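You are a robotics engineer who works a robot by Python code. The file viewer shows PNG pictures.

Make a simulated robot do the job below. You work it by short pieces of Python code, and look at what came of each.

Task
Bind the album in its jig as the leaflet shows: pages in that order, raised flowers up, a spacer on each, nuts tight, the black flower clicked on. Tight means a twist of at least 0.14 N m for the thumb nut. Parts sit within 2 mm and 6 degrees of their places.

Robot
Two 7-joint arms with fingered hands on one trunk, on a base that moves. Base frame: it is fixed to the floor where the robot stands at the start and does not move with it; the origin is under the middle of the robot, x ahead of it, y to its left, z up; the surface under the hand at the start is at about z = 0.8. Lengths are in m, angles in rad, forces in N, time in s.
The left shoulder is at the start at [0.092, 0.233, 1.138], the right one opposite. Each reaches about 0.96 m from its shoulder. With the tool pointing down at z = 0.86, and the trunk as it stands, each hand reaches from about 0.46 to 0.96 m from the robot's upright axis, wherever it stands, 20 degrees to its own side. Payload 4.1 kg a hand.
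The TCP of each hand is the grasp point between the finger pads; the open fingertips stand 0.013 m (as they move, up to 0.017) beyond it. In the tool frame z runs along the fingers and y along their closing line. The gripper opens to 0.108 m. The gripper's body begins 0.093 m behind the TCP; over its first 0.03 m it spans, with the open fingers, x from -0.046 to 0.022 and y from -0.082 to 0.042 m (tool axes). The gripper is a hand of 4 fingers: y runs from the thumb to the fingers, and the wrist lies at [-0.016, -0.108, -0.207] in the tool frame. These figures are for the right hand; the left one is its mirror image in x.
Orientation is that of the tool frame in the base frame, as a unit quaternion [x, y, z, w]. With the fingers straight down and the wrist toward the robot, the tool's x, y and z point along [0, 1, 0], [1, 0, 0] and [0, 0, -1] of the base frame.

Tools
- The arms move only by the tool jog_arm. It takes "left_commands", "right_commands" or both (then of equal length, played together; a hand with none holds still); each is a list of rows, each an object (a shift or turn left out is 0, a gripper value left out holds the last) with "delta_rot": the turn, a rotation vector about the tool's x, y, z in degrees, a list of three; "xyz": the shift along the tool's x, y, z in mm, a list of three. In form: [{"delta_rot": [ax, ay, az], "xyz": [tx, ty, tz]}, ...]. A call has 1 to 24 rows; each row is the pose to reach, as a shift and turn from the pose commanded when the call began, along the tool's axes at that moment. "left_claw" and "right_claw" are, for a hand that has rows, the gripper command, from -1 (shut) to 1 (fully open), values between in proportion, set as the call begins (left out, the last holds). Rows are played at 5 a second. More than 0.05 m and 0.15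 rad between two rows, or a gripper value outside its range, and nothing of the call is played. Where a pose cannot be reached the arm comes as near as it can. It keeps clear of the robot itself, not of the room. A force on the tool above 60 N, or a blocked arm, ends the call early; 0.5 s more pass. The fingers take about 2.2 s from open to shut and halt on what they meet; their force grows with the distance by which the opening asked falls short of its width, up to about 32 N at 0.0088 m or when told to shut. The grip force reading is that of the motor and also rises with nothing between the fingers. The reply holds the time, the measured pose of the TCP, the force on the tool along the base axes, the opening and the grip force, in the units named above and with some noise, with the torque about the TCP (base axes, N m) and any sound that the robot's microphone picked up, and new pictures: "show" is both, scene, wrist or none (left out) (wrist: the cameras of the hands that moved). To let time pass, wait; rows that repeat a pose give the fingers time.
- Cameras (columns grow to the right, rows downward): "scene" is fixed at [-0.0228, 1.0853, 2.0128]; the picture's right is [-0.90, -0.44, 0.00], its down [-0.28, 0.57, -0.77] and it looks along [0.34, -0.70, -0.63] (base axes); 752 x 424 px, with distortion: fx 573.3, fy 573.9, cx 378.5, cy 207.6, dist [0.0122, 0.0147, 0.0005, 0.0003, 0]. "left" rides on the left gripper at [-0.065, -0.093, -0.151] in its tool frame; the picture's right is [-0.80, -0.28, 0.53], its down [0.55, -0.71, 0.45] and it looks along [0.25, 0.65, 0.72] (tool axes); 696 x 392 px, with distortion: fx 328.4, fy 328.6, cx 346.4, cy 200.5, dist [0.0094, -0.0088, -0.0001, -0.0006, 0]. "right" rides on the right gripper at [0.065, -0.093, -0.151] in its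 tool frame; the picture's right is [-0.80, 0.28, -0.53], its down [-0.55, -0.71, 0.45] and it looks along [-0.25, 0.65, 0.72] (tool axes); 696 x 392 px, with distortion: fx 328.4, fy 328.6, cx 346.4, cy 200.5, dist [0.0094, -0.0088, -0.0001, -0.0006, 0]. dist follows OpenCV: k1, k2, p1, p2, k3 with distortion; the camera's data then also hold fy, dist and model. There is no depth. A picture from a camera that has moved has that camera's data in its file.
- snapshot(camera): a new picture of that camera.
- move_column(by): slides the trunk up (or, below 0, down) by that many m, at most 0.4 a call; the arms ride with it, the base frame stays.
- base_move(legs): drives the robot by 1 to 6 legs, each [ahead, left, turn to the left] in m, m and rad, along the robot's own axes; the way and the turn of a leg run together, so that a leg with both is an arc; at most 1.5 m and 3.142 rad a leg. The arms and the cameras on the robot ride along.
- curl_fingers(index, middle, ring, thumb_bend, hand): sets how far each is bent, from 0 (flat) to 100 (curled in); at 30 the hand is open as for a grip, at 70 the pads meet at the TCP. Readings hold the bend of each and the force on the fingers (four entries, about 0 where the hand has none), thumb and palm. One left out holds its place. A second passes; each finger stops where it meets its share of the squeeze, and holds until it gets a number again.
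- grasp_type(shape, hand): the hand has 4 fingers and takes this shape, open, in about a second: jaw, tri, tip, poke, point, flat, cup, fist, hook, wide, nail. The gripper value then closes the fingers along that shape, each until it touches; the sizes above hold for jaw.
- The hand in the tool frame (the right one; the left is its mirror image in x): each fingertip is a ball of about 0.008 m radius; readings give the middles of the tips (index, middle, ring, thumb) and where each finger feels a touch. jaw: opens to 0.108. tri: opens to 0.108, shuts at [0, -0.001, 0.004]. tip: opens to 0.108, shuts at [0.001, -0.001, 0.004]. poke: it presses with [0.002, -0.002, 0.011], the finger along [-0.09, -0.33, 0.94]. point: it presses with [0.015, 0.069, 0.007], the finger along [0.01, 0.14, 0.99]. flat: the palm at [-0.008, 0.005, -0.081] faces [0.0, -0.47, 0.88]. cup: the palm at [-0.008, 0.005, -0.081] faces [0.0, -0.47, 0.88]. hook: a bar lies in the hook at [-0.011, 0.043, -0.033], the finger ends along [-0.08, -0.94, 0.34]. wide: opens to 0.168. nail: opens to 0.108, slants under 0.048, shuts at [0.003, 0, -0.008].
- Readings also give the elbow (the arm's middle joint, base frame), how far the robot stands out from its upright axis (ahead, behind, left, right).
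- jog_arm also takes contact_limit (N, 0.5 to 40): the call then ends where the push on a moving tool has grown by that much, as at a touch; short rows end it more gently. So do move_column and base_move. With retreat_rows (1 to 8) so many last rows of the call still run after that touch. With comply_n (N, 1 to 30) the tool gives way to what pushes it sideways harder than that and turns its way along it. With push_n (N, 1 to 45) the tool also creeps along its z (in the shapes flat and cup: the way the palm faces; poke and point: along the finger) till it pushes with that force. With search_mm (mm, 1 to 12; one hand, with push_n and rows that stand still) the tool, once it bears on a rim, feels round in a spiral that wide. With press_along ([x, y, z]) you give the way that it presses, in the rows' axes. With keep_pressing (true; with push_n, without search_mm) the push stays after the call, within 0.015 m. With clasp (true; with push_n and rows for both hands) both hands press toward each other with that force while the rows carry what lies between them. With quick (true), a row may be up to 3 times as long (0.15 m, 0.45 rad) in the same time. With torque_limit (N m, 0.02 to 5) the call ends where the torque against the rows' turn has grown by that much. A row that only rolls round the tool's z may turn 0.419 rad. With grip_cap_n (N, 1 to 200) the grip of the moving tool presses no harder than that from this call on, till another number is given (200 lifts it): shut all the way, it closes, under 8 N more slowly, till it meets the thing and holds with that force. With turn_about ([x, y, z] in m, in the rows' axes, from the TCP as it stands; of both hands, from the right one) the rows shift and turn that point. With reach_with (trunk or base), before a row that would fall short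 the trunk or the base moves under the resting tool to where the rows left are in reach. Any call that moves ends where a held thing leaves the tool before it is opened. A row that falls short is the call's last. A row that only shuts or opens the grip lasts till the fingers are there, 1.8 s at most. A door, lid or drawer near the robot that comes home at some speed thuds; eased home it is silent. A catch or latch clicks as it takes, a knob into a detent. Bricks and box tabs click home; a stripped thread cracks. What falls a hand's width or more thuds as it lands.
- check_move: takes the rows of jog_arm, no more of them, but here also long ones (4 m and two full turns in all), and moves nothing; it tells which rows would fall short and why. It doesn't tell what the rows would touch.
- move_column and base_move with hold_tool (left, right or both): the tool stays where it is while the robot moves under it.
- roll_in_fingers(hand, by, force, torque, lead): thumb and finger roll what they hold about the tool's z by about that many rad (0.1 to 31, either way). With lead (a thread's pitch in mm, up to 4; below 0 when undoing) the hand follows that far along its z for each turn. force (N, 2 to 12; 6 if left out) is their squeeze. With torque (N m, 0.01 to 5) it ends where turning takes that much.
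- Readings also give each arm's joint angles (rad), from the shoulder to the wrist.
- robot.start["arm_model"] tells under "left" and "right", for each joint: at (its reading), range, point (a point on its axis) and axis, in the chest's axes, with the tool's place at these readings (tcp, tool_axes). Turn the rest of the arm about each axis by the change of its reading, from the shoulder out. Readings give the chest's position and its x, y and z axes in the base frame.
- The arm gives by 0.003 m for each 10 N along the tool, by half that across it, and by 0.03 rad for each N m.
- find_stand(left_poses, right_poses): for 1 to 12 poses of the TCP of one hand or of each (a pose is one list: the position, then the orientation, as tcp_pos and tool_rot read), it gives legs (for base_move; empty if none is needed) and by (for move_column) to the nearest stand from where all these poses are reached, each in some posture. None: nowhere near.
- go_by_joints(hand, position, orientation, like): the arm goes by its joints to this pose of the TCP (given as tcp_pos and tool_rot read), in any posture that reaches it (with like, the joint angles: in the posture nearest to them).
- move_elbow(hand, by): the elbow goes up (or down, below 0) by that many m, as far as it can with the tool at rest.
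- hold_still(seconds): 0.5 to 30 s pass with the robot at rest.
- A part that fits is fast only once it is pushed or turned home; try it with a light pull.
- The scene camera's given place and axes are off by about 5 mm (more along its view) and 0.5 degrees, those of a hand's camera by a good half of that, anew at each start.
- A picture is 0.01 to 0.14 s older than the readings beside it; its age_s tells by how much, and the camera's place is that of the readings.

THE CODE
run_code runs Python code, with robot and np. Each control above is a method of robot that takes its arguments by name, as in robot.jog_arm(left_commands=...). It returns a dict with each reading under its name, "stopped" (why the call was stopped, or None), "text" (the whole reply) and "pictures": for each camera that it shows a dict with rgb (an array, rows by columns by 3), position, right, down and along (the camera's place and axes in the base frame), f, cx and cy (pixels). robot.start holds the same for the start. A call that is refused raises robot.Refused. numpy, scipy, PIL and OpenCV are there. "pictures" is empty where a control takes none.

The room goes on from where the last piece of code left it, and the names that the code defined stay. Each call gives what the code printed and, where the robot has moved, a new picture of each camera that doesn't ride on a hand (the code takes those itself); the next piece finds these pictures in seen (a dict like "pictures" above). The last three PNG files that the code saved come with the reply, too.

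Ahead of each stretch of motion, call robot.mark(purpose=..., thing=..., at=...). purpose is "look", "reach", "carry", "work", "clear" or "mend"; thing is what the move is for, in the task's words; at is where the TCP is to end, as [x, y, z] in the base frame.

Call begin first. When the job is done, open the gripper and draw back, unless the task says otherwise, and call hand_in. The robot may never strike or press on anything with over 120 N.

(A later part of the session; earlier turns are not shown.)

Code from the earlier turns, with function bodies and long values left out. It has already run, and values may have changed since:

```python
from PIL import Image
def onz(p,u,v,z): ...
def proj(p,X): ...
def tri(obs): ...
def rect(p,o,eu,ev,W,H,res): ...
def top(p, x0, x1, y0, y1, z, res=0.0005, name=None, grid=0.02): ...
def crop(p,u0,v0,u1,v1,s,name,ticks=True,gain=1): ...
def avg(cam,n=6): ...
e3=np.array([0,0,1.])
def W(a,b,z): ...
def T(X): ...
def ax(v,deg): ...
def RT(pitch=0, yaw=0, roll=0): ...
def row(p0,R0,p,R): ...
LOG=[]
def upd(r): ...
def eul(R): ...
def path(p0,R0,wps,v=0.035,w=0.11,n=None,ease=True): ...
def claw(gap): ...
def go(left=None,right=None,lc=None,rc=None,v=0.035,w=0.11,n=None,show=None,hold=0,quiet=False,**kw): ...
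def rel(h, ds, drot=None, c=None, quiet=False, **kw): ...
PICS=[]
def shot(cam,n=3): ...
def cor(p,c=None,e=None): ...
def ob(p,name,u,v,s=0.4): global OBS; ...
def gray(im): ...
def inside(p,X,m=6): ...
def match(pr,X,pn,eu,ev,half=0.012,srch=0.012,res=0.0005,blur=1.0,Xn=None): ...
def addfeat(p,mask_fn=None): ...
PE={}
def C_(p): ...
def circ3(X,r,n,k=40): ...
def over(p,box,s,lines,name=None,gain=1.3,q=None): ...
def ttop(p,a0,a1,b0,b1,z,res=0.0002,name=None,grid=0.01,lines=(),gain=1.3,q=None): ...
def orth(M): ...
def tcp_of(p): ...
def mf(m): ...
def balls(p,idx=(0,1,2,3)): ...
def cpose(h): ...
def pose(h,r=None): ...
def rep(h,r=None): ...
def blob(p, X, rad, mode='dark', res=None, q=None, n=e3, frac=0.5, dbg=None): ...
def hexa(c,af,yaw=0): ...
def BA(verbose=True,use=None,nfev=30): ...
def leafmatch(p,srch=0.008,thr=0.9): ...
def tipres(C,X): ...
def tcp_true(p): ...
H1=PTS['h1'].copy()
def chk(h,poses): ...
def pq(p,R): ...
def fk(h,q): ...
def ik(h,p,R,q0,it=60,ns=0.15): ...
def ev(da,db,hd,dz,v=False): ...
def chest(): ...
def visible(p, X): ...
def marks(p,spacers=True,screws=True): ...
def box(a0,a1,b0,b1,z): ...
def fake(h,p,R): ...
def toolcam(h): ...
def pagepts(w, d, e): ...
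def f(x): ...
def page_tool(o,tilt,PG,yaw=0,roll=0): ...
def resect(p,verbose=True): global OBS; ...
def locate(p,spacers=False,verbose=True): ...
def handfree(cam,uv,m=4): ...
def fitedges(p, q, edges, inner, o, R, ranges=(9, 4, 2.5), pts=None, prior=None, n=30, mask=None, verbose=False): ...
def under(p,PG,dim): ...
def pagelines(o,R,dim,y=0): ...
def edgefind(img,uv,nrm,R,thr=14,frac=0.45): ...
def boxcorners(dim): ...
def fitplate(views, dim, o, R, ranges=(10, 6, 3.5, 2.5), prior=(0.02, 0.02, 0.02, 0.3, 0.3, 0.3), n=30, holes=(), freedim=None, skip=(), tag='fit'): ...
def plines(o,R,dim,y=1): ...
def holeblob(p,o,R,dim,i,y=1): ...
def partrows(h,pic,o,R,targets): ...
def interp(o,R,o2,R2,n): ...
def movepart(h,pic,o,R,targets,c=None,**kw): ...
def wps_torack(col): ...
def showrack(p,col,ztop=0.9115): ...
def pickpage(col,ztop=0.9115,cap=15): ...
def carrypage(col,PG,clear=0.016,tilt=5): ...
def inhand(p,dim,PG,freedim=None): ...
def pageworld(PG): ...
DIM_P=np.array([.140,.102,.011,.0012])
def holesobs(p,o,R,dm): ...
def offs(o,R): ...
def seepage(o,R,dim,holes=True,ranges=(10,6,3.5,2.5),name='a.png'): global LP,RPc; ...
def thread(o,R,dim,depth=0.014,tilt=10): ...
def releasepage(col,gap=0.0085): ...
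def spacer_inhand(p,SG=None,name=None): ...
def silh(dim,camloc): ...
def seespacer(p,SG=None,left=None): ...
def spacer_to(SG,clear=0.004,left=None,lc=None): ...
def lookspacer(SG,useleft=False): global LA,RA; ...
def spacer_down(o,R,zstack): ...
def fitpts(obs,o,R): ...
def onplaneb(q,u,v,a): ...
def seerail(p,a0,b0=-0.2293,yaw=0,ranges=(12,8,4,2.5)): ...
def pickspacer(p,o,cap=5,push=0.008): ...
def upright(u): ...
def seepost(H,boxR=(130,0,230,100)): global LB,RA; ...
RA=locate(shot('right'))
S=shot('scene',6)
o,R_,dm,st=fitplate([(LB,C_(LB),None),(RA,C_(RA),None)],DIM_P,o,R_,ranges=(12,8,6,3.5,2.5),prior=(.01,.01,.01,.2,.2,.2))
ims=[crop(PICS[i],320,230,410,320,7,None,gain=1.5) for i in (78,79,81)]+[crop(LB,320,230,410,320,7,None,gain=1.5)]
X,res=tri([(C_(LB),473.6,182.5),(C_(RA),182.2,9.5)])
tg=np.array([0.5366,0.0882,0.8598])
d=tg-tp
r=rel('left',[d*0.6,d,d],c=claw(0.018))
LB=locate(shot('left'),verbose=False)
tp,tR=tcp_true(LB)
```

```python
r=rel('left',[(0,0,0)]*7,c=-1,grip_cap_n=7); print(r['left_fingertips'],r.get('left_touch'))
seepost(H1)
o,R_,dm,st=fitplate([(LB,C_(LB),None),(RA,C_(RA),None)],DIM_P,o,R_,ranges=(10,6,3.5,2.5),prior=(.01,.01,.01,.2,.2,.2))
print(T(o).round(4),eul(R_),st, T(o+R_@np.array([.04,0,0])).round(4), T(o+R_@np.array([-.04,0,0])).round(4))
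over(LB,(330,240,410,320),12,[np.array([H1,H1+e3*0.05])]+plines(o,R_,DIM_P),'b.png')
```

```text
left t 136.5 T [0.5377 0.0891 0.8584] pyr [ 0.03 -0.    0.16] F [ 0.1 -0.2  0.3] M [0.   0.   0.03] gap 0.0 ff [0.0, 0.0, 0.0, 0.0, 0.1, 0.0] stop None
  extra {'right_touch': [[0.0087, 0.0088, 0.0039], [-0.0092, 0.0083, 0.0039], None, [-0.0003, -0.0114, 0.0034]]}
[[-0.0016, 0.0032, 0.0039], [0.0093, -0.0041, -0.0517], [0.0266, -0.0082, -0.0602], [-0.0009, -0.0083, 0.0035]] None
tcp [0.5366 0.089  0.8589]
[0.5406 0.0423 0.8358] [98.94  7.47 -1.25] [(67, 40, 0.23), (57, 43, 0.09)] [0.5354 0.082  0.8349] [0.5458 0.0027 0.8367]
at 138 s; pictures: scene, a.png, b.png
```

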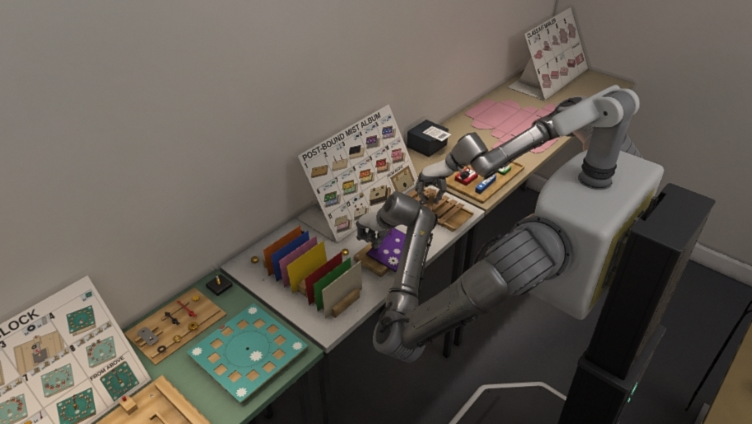

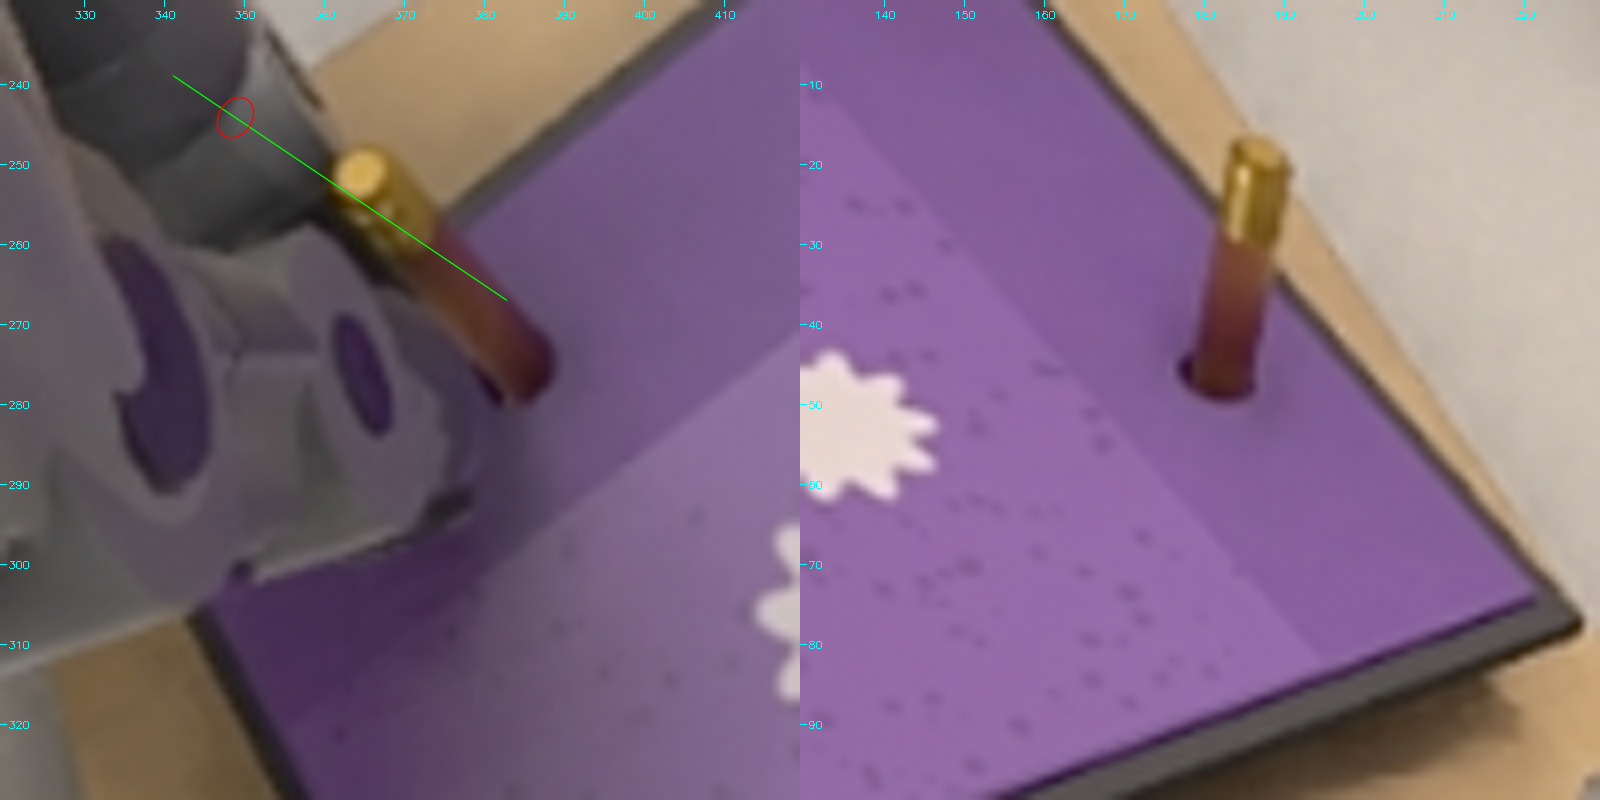

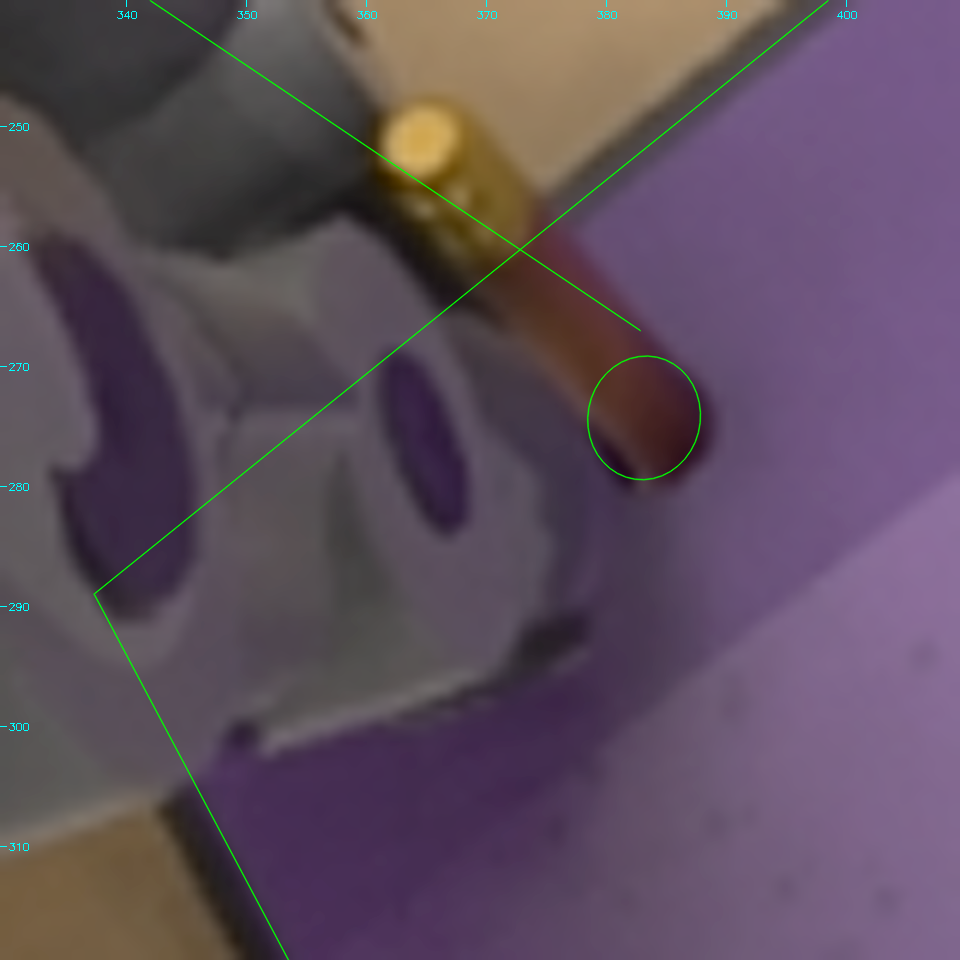

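```python
print([ (p['id'],p['cam'],p['rd']['t']) for p in PICS[:40]])
for l in LOG[:24]:
    print(l.get('t'), T(l['left_tcp_pos']).round(4), l['left_finger_gap'], l['left_finger forces'], '|',T(l['right_tcp_pos']).round(4), l['right_finger_gap'], l['right_finger forces'], (l.get('stopped') or '')[:30])
```

```text
[(0, 'scene', 0.0), (1, 'left', 0.0), (2, 'right', 0.0), (3, 'left', 3.2), (4, 'scene', 3.2), (5, 'left', 5.2), (6, 'left', 6.9), (7, 'left', 9.2), (8, 'left', 10.3), (9, 'left', 12.1), (10, 'left', 13.3), (11, 'left', 15.7), (12, 'right', 15.7), (13, 'left', 17.8), (14, 'scene', 17.8), (15, 'left', 19.6), (16, 'left', 21.0), (17, 'left', 22.6), (18, 'left', 23.1), (19, 'left', 26.6), (20, 'left', 28.0), (21, 'left', 29.0), (22, 'left', 31.2), (23, 'left', 34.1), (24, 'right', 34.1), (25, 'left', 37.9), (26, 'left', 39.3), (27, 'left', 41.0), (28, 'right', 44.9), (29, 'scene', 44.9), (30, 'left', 47.6), (31, 'right', 55.5), (32, 'right', 57.0), (33, 'right', 58.7), (34, 'right', 59.8), (35, 'right', 61.3), (36, 'left', 61.3), (37, 'right', 64.2), (38, 'left', 64.2), (39, 'left', 66.6)]
0.9 [0.6497 0.185  1.0867] 0.1037 [0.0, 0.1, 0.0, 0.0, 0.0, 0.0] | [ 0.4844 -0.2868  1.0448] 0.1075 [0.0, 0.1, 0.1, 0.0, 0.0, 0.0] 
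3.2 [0.6896 0.1645 0.9504] 0.035 [0.0, 0.0, 0.0, 0.0, 0.0, 0.1] | [ 0.4844 -0.2868  1.0448] 0.1075 [0.0, 0.0, 0.0, 0.0, 0.0, 0.0] 
5.2 [0.7066 0.1724 0.8426] 0.035 [0.0, 0.1, 0.0, 0.1, 0.1, 0.0] | [ 0.4843 -0.287   1.0448] 0.1075 [0.0, 0.0, 0.0, 0.0, 0.0, 0.1] 
6.9 [0.7104 0.1765 0.8421] 0.0 [7.0, 0.0, 0.1, 0.0, 6.8, 0.0] | [ 0.4844 -0.2869  1.0447] 0.1075 [0.0, 0.1, 0.0, 0.0, 0.0, 0.0] 
9.2 [0.5517 0.0941 0.8776] 0.0 [9.0, 0.0, 0.0, 0.0, 8.8, 0.0] | [ 0.4844 -0.2868  1.0448] 0.1075 [0.0, 0.0, 0.0, 0.0, 0.1, 0.0] 
10.3 [0.553  0.0891 0.8632] 0.0 [9.5, 0.0, 0.1, 0.0, 9.4, 0.0] | [ 0.4843 -0.2869  1.0448] 0.1075 [0.1, 0.1, 0.0, 0.0, 0.1, 0.0] 
12.1 [0.5528 0.088  0.8542] 0.0 [9.5, 0.0, 0.1, 0.0, 9.9, 0.0] | [ 0.4843 -0.287   1.0448] 0.1075 [0.1, 0.0, 0.0, 0.0, 0.0, 0.0] stopped in row 7 (left hand): 
13.3 [0.5538 0.087  0.8523] 0.0 [9.5, 0.1, 0.1, 0.1, 10.8, 0.1] | [ 0.4839 -0.287   1.0449] 0.1075 [0.1, 0.1, 0.1, 0.0, 0.0, 0.0] 
15.7 [0.5532 0.094  0.8921] 0.0367 [0.0, 0.0, 0.0, 0.1, 0.1, 0.0] | [ 0.4844 -0.2869  1.0447] 0.1075 [0.0, 0.1, 0.1, 0.1, 0.0, 0.0] 
17.8 [0.4897 0.2737 0.991 ] 0.0367 [0.1, 0.0, 0.1, 0.0, 0.0, 0.0] | [ 0.4843 -0.2869  1.0446] 0.1075 [0.0, 0.1, 0.0, 0.0, 0.1, 0.0] 
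19.6 [0.5397 0.3916 0.9029] 0.0367 [0.1, 0.0, 0.1, 0.1, 0.1, 0.0] | [ 0.4841 -0.2878  1.045 ] 0.1075 [0.1, 0.1, 0.1, 0.0, 0.0, 0.0] 
21.0 [0.547  0.3825 0.8425] 0.0367 [0.0, 0.0, 0.0, 0.0, 0.0, 0.1] | [ 0.4841 -0.2879  1.045 ] 0.1075 [0.0, 0.0, 0.1, 0.0, 0.1, 0.0] 
22.6 [0.548  0.3827 0.8433] 0.0022 [0.7, 0.0, 0.1, 0.1, 0.7, 0.1] | [ 0.4842 -0.2879  1.0449] 0.1075 [0.0, 0.1, 0.0, 0.0, 0.0, 0.1] 
23.1 [0.548  0.3828 0.843 ] 0.0023 [6.8, 0.1, 0.0, 0.1, 6.8, 0.1] | [ 0.4842 -0.2879  1.0449] 0.1075 [0.0, 0.1, 0.1, 0.0, 0.0, 0.0] 
26.6 [0.5498 0.0099 0.8765] 0.0 [4.3, 0.0, 0.0, 0.0, 4.3, 0.0] | [ 0.4843 -0.2882  1.0451] 0.1075 [0.0, 0.1, 0.0, 0.1, 0.0, 0.0] 
28.0 [0.5535 0.0109 0.8642] 0.0 [2.8, 0.0, 0.0, 0.1, 3.3, 0.1] | [ 0.4842 -0.2883  1.0448] 0.1075 [0.1, 0.1, 0.1, 0.0, 0.0, 0.0] 
29.0 [0.5535 0.0104 0.8621] 0.0 [3.9, 0.0, 0.0, 0.0, 3.9, 0.0] | [ 0.4833 -0.2864  1.0455] 0.1075 [0.0, 0.0, 0.1, 0.0, 0.0, 0.0] stopped in row 3 (left hand): 
31.2 [0.5487 0.0104 0.851 ] 0.004 [3.2, 0.1, 0.1, 0.0, 3.3, 0.0] | [ 0.4831 -0.2864  1.0456] 0.1075 [0.0, 0.0, 0.1, 0.0, 0.1, 0.0] 
34.1 [0.5547 0.0281 0.9112] 0.0368 [0.0, 0.0, 0.0, 0.1, 0.0, 0.0] | [ 0.4833 -0.2865  1.0455] 0.1075 [0.0, 0.0, 0.0, 0.0, 0.0, 0.1] 
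35.0 [0.5546 0.0282 0.9108] 0.1015 [0.1, 0.0, 0.1, 0.0, 0.1, 0.0] | [ 0.4832 -0.2864  1.0455] 0.1075 [0.1, 0.1, 0.0, 0.0, 0.1, 0.0] 
37.9 [0.7475 0.2853 0.9548] 0.0139 [0.0, 0.1, 0.0, 0.1, 0.0, 0.1] | [ 0.4831 -0.2863  1.0455] 0.1075 [0.0, 0.1, 0.0, 0.0, 0.0, 0.0] 
39.3 [0.7471 0.2848 0.9055] 0.0112 [0.0, 0.0, 0.0, 0.0, 0.0, 0.0] | [ 0.4832 -0.2863  1.0455] 0.1075 [0.0, 0.1, 0.0, 0.0, 0.1, 0.0] 
41.0 [0.7482 0.2846 0.9062] 0.0 [6.1, 7.1, 0.0, 0.0, 12.9, 0.1] | [ 0.4833 -0.2863  1.0455] 0.1075 [0.0, 0.0, 0.0, 0.0, 0.1, 0.1] 
41.9 [0.7483 0.2847 0.9062] 0.0 [6.0, 7.1, 0.1, 0.0, 12.8, 0.0] | [ 0.4833 -0.2863  1.0455] 0.1056 [0.0, 0.0, 0.0, 0.0, 0.1, 0.0]
at 138 s; pictures: none, as the robot has not moved
```

```python
ims=[crop(PICS[i],320,215,440,335,5,None,gain=1.5) for i in (7,8,9,19,21,23)]
Image.fromarray(np.vstack([np.hstack(ims[:3]),np.hstack(ims[3:])])).save('a.png')
ims=[crop(PICS[i],320,215,440,335,5,None,gain=1.5) for i in (5,6,16,17,18,22)]
Image.fromarray(np.vstack([np.hstack(ims[:3]),np.hstack(ims[3:])])).save('b.png')
ttop(PICS[7],0.53,0.57,-0.015,0.025,0.8204,0.00005,'c.png',grid=0.005)
```

```text
at 138 s; pictures: a.png, b.png, c.png
```

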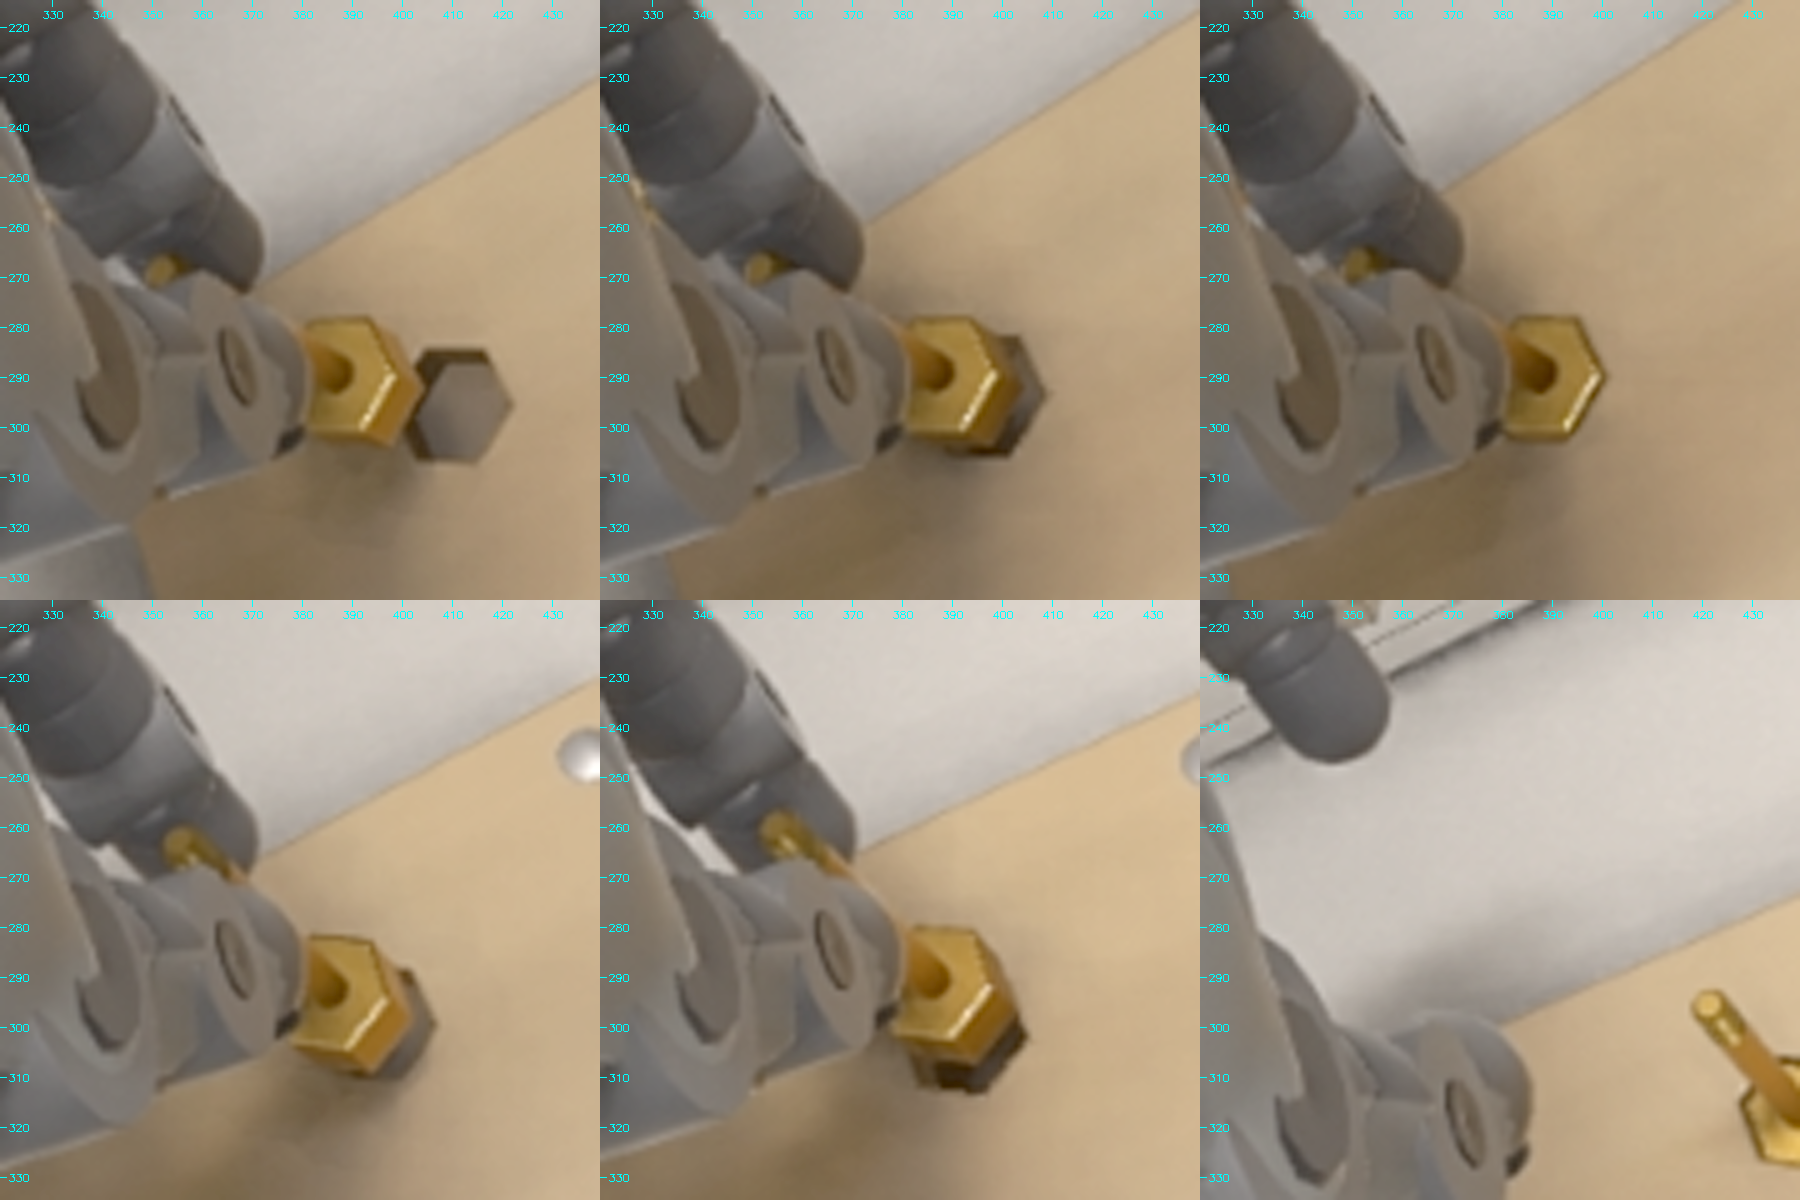

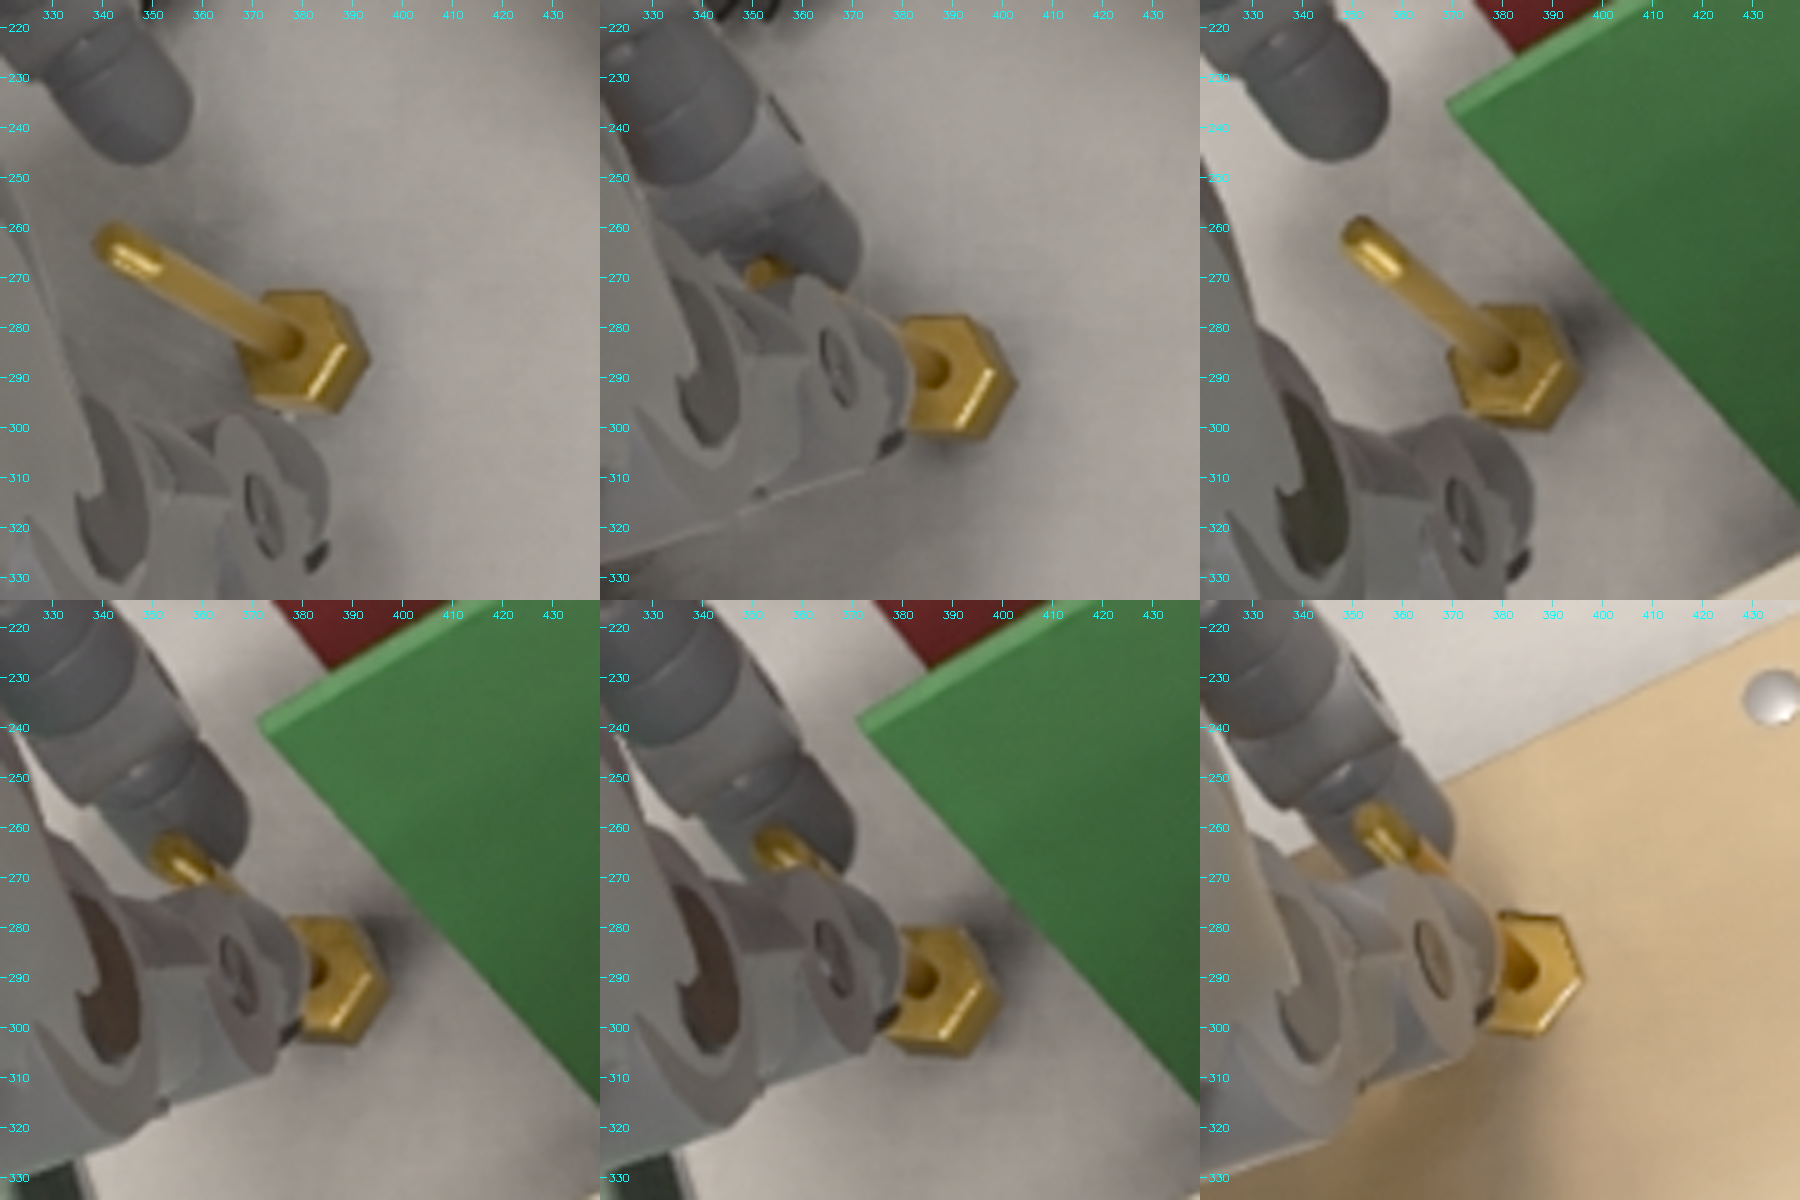

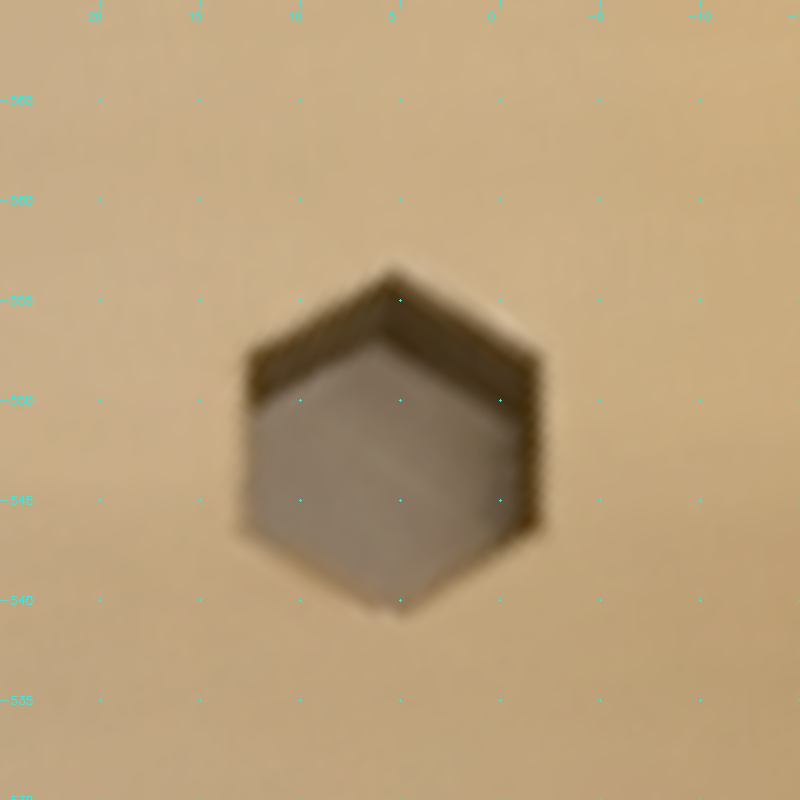

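```python
for i in (3,4,5,12,13,14,15,16,17,22,23):
    l=LOG[i]; print(l['t'],l['left_finger_gap'],l['left_finger forces'],np.round(np.array(l['left_fingertips'])*1000,1).tolist(),[None if x is None else np.round(np.array(x)*1000,1).tolist() for x in l.get('left_touch',[])])
l=LOG[-1]; print(l['right_fingertips'],l['right_touch'])
print(LOG[-1].keys())
crop(RA,300,190,400,320,8,'a.png',gain=1.8)
```

```text
6.9 0.0 [7.0, 0.0, 0.1, 0.0, 6.8, 0.0] [[-1.5, 2.9, 3.5], [9.2, -3.9, -52.4], [26.4, -6.7, -61.1], [-0.3, -12.7, 4.4]] [[-1.2, -1.1, 3.3], None, None, [-2.1, -7.1, 4.4]]
9.2 0.0 [9.0, 0.0, 0.0, 0.0, 8.8, 0.0] [[-1.5, 2.9, 3.5], [9.1, -3.0, -63.2], [27.1, -5.1, -71.6], [-0.3, -12.7, 4.4]] [[-1.7, -2.0, 4.1], None, None, [-1.5, -7.5, 4.7]]
10.3 0.0 [9.5, 0.0, 0.1, 0.0, 9.4, 0.0] [[-1.5, 2.9, 3.5], [8.9, -1.9, -62.6], [27.1, -5.1, -71.6], [0.1, -11.5, 3.6]] [[-1.1, -2.0, 4.2], None, None, [-1.9, -6.9, 2.8]]
22.6 0.0022 [0.7, 0.0, 0.1, 0.1, 0.7, 0.1] [[-0.5, 7.3, 4.4], [8.4, -3.8, -51.1], [26.9, -7.6, -59.1], [-0.4, -12.7, 2.4]] [[-1.3, 0.4, 5.3], None, None, [-1.8, -5.2, 2.7]]
23.1 0.0023 [6.8, 0.1, 0.0, 0.1, 6.8, 0.1] [[-2.4, 4.3, 3.4], [9.0, -3.8, -53.9], [27.0, -7.5, -63.8], [-0.9, -11.2, 3.1]] [[-2.1, 0.5, 4.4], None, None, [-1.6, -5.0, 2.8]]
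26.6 0.0 [4.3, 0.0, 0.0, 0.0, 4.3, 0.0] [[-1.5, 4.0, 4.4], [8.6, -2.6, -60.6], [26.9, -5.2, -70.6], [-1.1, -12.2, 2.7]] [[-3.2, -0.7, 4.3], None, None, [-1.8, -5.1, 3.8]]
28.0 0.0 [2.8, 0.0, 0.0, 0.1, 3.3, 0.1] [[-2.3, 4.8, 4.7], [9.0, -2.9, -60.0], [26.6, -6.2, -67.8], [-0.5, -10.8, 3.5]] [[-3.0, 0.4, 3.8], None, None, [-2.2, -5.5, 3.9]]
29.0 0.0 [3.9, 0.0, 0.0, 0.0, 3.9, 0.0] [[-2.3, 4.8, 4.7], [9.3, -3.1, -60.8], [26.6, -6.2, -67.8], [-0.5, -10.8, 3.5]] [[-2.8, 0.3, 4.6], None, None, [-2.4, -4.0, 3.0]]
31.2 0.004 [3.2, 0.1, 0.1, 0.0, 3.3, 0.0] [[-1.6, 5.5, 4.2], [9.1, -2.2, -60.5], [26.6, -6.2, -67.8], [-1.4, -10.2, 1.7]] [[-3.2, 0.2, 3.5], None, None, [-2.7, -4.7, 3.4]]
41.0 0.0 [6.1, 7.1, 0.0, 0.0, 12.9, 0.1] [[-9.0, 6.7, 4.2], [11.0, 5.9, 4.0], [26.5, -7.0, -68.5], [-1.1, -7.0, 3.0]] [[-9.1, 1.1, 4.0], [10.3, 1.2, 3.8], None, [-1.6, -1.3, 1.9]]
41.9 0.0 [6.0, 7.1, 0.1, 0.0, 12.8, 0.0] [[-9.0, 6.7, 4.2], [11.0, 5.9, 4.0], [27.3, -4.3, -71.5], [-1.1, -7.0, 3.0]] [[-8.9, 1.6, 4.5], [10.7, 1.1, 4.4], None, [-1.0, -1.2, 1.7]]
[[0.0087, 0.0148, 0.0036], [-0.009, 0.0152, 0.0043], [-0.0269, -0.0054, -0.0702], [0.0002, -0.0163, 0.0029]] [[0.0087, 0.0088, 0.0039], [-0.0092, 0.0083, 0.0039], None, [-0.0003, -0.0114, 0.0034]]
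dict_keys(['stopped', 'text', 't', 'left_tcp_pos', 'left_tool_rot', 'left_contact_force', 'left_mean force', 'left_moment', 'left_finger_gap', 'left_finger_force', 'left_shape', 'left_bend', 'left_finger forces', 'left_fingertips', 'left_joint angles', 'left_elbow', 'right_tcp_pos', 'right_tool_rot', 'right_contact_force', 'right_mean force', 'right_moment', 'right_finger_gap', 'right_finger_force', 'right_shape', 'right_bend', 'right_finger forces', 'right_fingertips', 'right_touch', 'right_joint angles', 'right_elbow', "left joints allow a turn about the tool's z of", 'trunk travel left (down, up)', 'robot x, y, heading', 'stands out', 'chest position', 'chest axes'])
at 138 s; pictures: a.png
```

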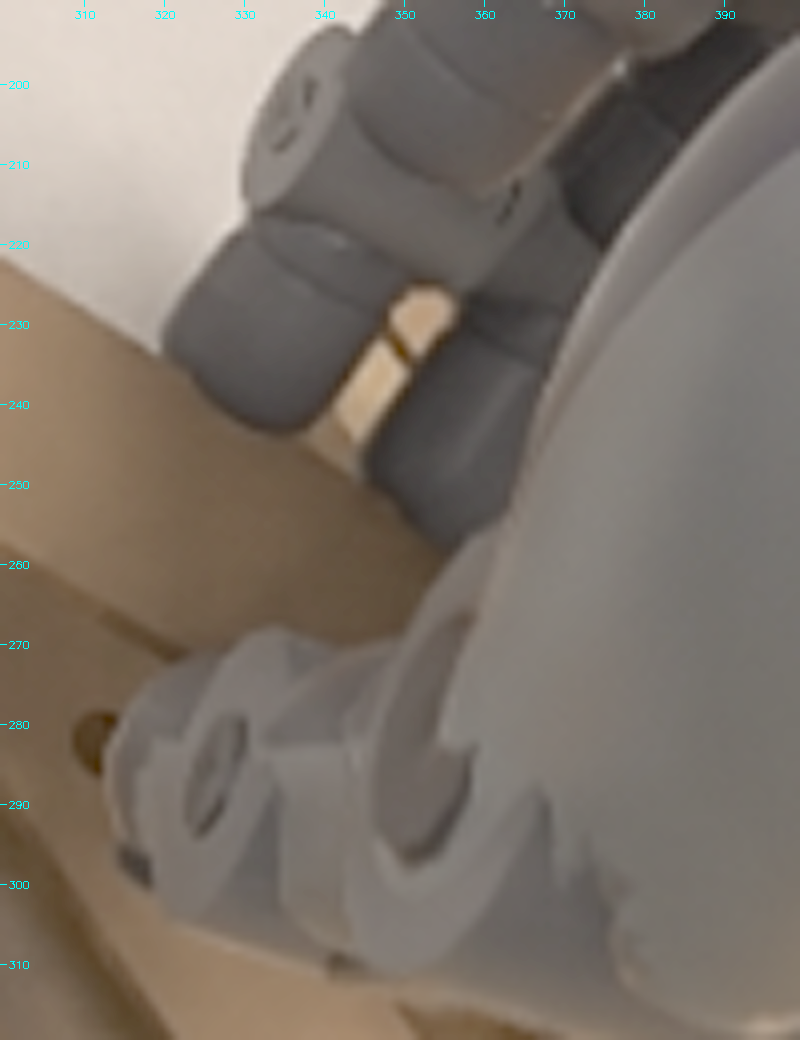

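```python
tp=T(tcp_true(LB)[0]); tg=np.array([0.5372,0.0872,0.8505]); d=tg-tp
robot.mark(purpose='mend',thing='left post',at=list(W(*tg)))
r=rel('left',[(0,0,0),(0,0,0),d*[0,0,0.3],d*[0.5,0.5,0.7],d,d],c=claw(0.018)); print(r['left_fingertips'])
seepost(H1)
o,R_,dm,st=fitplate([(LB,C_(LB),None),(RA,C_(RA),None)],DIM_P,o,R_,ranges=(10,6,3.5,2.5),prior=(.01,.01,.01,.2,.2,.2))
print(T(o).round(4),eul(R_),st, T(o+R_@np.array([.04,0,0])).round(4), T(o+R_@np.array([-.04,0,0])).round(4))
tp,tR=tcp_true(LB)
over(LB,(315,225,405,315),10,[np.array([tp+tR@np.array([-0.0015,-0.002,z]) for z in (-0.020,0.004,0.017)])]+plines(o,R_,DIM_P),'b.png')
```

```text
left t 141.0 T [0.5361 0.0867 0.8497] pyr [ 0.04 -0.09  0.17] F [-0.9  0.8  0.1] M [ 0.02 -0.03 -0.01] gap 0.0179 ff [0.1, 0.0, 0.1, 0.1, 0.0, 0.1] stop None
  extra {'right_touch': [[0.0107, 0.0086, 0.0036], [-0.0091, 0.0094, 0.0039], None, [0.0003, -0.0105, 0.0035]]}
[[-0.0014, 0.016, 0.0045], [0.0091, -0.0044, -0.0517], [0.0266, -0.0082, -0.0602], [0.0, -0.0177, 0.0027]]
tcp [0.5368 0.0871 0.8505]
[0.5412 0.044  0.8341] [97.7   8.1  -1.02] [(68, 38, 0.2), (56, 43, 0.09)] [0.5356 0.0836 0.8334] [0.5468 0.0044 0.8348]
at 141 s; pictures: scene, a.png, b.png
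```

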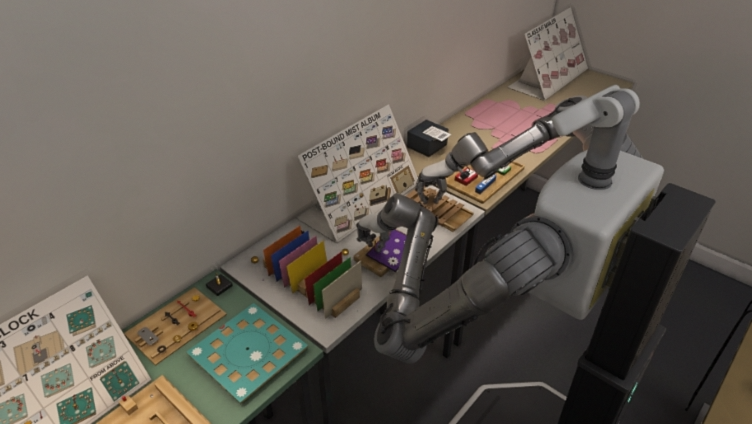

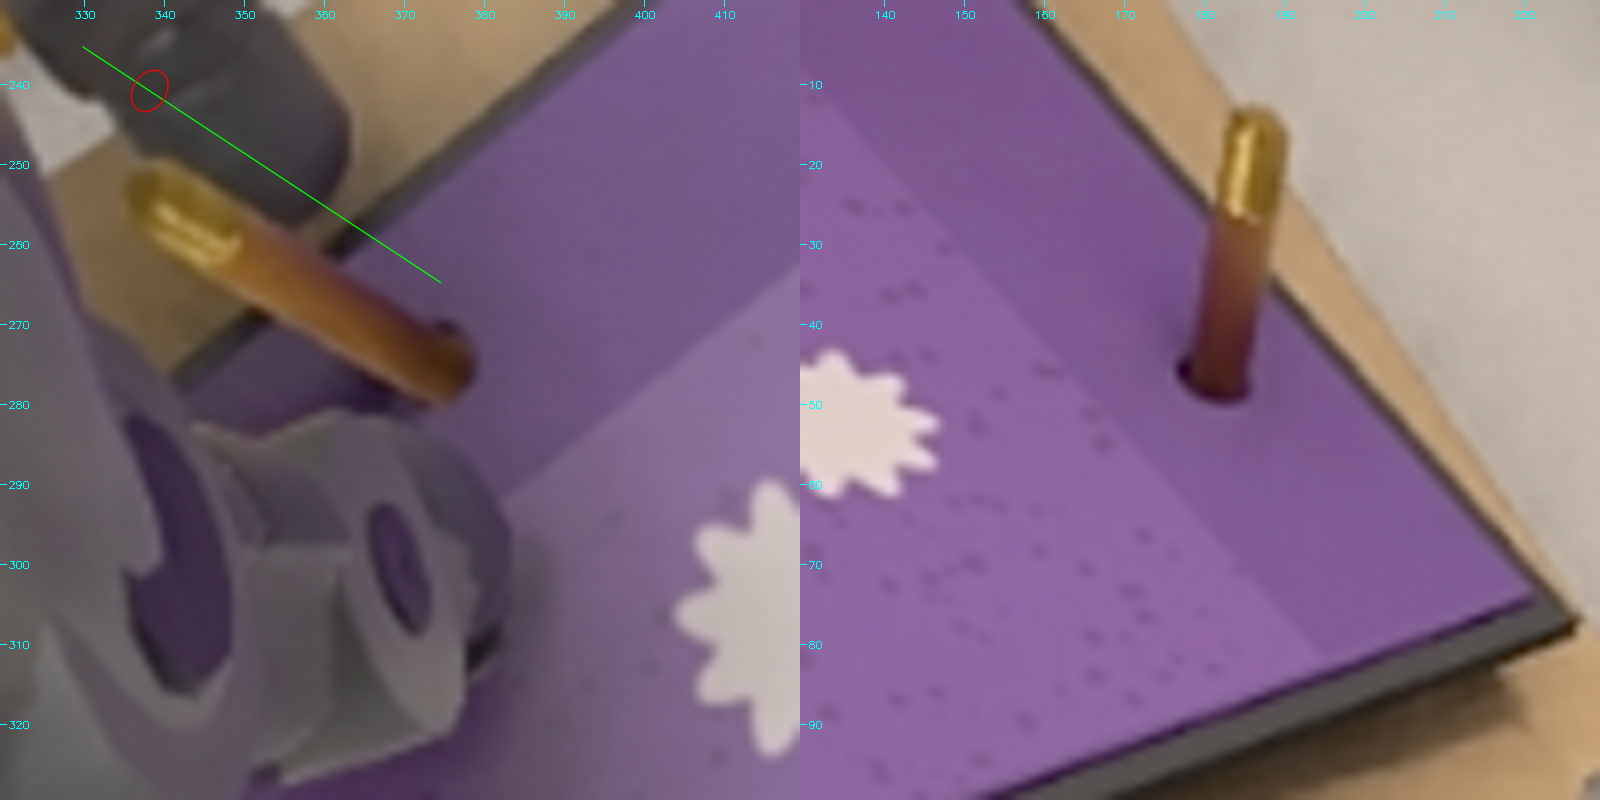

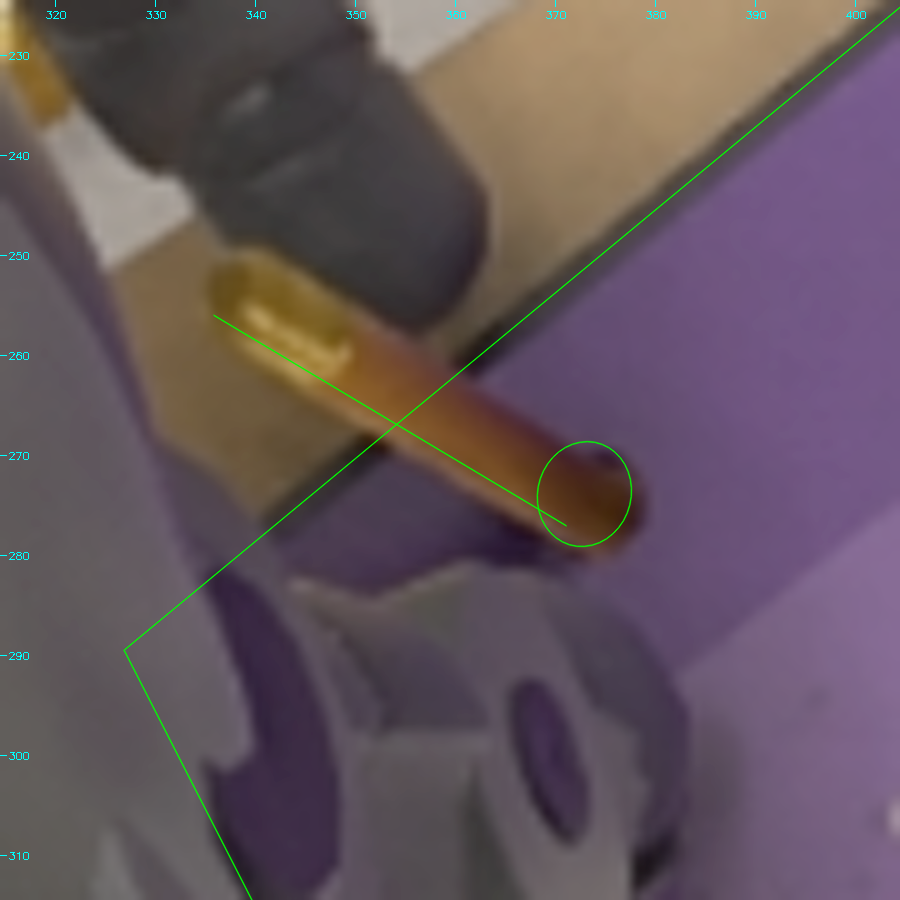

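```python
ptop=onz(C_(LB),339.2,253.8,0.8705); pft=onz(C_(LB),373.8,275.3,0.8340); print(T(ptop).round(4),T(pft).round(4))
pm=pft+(ptop-pft)*(0.8465-0.834)/(0.8705-0.834); tp,tR=tcp_true(LB); print('post in tool',(tR.T@(pm-tp)*1000).round(1))
d=T(pm-tp)+np.array([0.0020,0.0013,0]); d[2]=0; print(d)
r=rel('left',[d,d],c=claw(0.010)); print(r['left_fingertips'])
LB=locate(shot('left'),verbose=False); tp,tR=tcp_true(LB); print('post in tool',(tR.T@(pm-tp)*1000).round(1))
over(LB,(315,225,405,315),10,[np.array([tp+tR@np.array([-0.0013,-0.002,z]) for z in (-0.020,0.004,0.017)]),(np.array([ptop,pft]),(255,0,0))],'b.png')
```

```text
[0.5348 0.0834 0.8705] [0.5347 0.0836 0.834 ]
post in tool [-3.6 -2.1  4. ]
[-9.23614949e-05 -2.29463426e-03  0.00000000e+00]
left t 141.9 T [0.538  0.083  0.8513] pyr [ 0.01 -0.09  0.14] F [-1.   1.  -0.7] M [-0.04 -0.02  0.  ] gap 0.0124 ff [0.1, 0.1, 0.0, 0.0, 0.1, 0.0] stop None
  extra {'right_touch': [[0.0109, 0.0085, 0.0041], [-0.009, 0.0096, 0.0039], None, [0.0004, -0.011, 0.0026]]}
[[-0.0013, 0.0104, 0.0032], [0.0095, -0.004, -0.052], [0.0272, -0.0083, -0.061], [-0.0005, -0.0124, 0.0034]]
post in tool [-0.9 -2.6  4.3]
at 142 s; pictures: scene, b.png
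```

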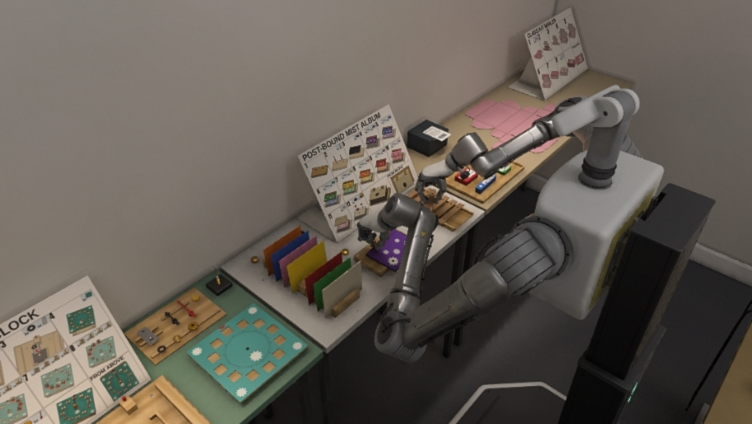

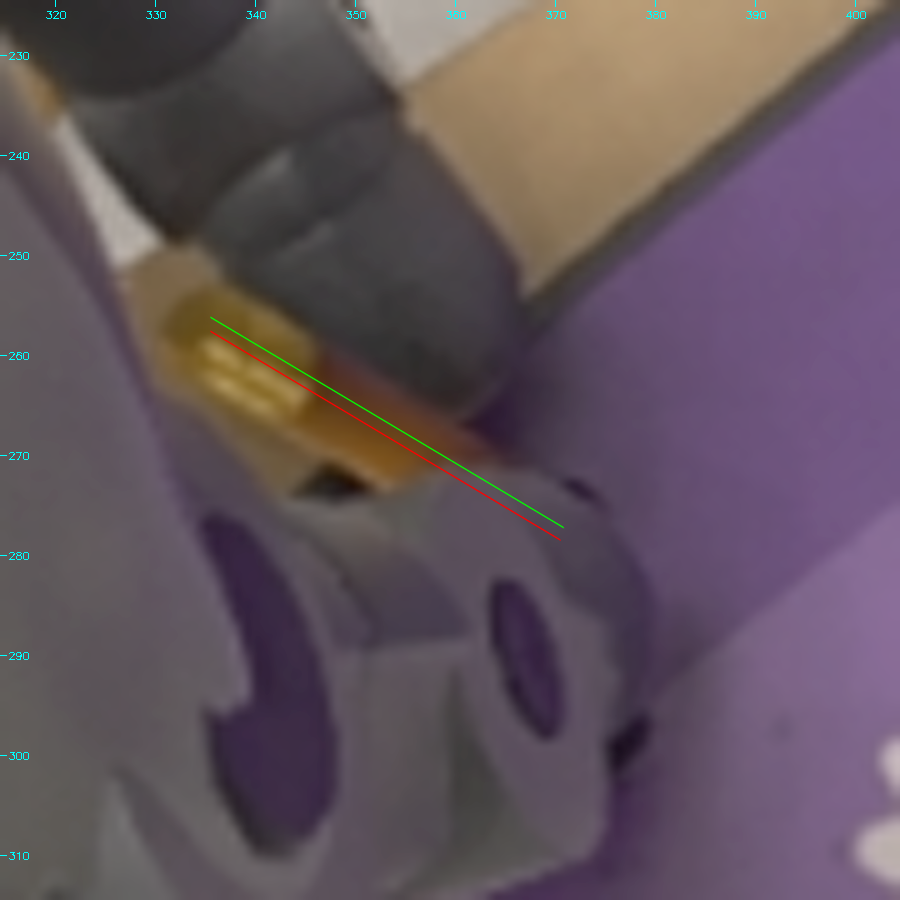

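```python
r=rel('left',[(0,0,0)]*3,c=claw(0.001),grip_cap_n=3); print(r['left_fingertips'],r.get('left_touch'))
LB=locate(shot('left',1),verbose=False); tp,tR=tcp_true(LB)
over(LB,(315,225,405,315),10,[np.array([tp+tR@np.array([-0.0013,-0.002,z]) for z in (-0.020,0.004,0.017)]),(np.array([ptop,pft]),(255,0,0))],'b.png')
```

```text
left t 143.2 T [0.5379 0.0829 0.8511] pyr [ 0.02 -0.1   0.14] F [ 0. -0. -0.] M [0.02 0.03 0.02] gap 0.0008 ff [3.0, 0.0, 0.0, 0.0, 2.9, 0.1] stop None
  extra {'left_touch': [[-0.0016, 0.0023, 0.0043], None, None, [-0.0017, -0.0036, 0.0026]], 'right_touch': [[0.0095, 0.0089, 0.0039], [-0.0091, 0.0093, 0.0042], None, [0.0003, -0.0108, 0.0032]]}
[[-0.0011, 0.0084, 0.0042], [0.0089, -0.0043, -0.056], [0.0272, -0.0073, -0.0636], [-0.0012, -0.0089, 0.0034]] [[-0.0016, 0.0023, 0.0043], None, None, [-0.0017, -0.0036, 0.0026]]
at 143 s; pictures: scene, b.png
```

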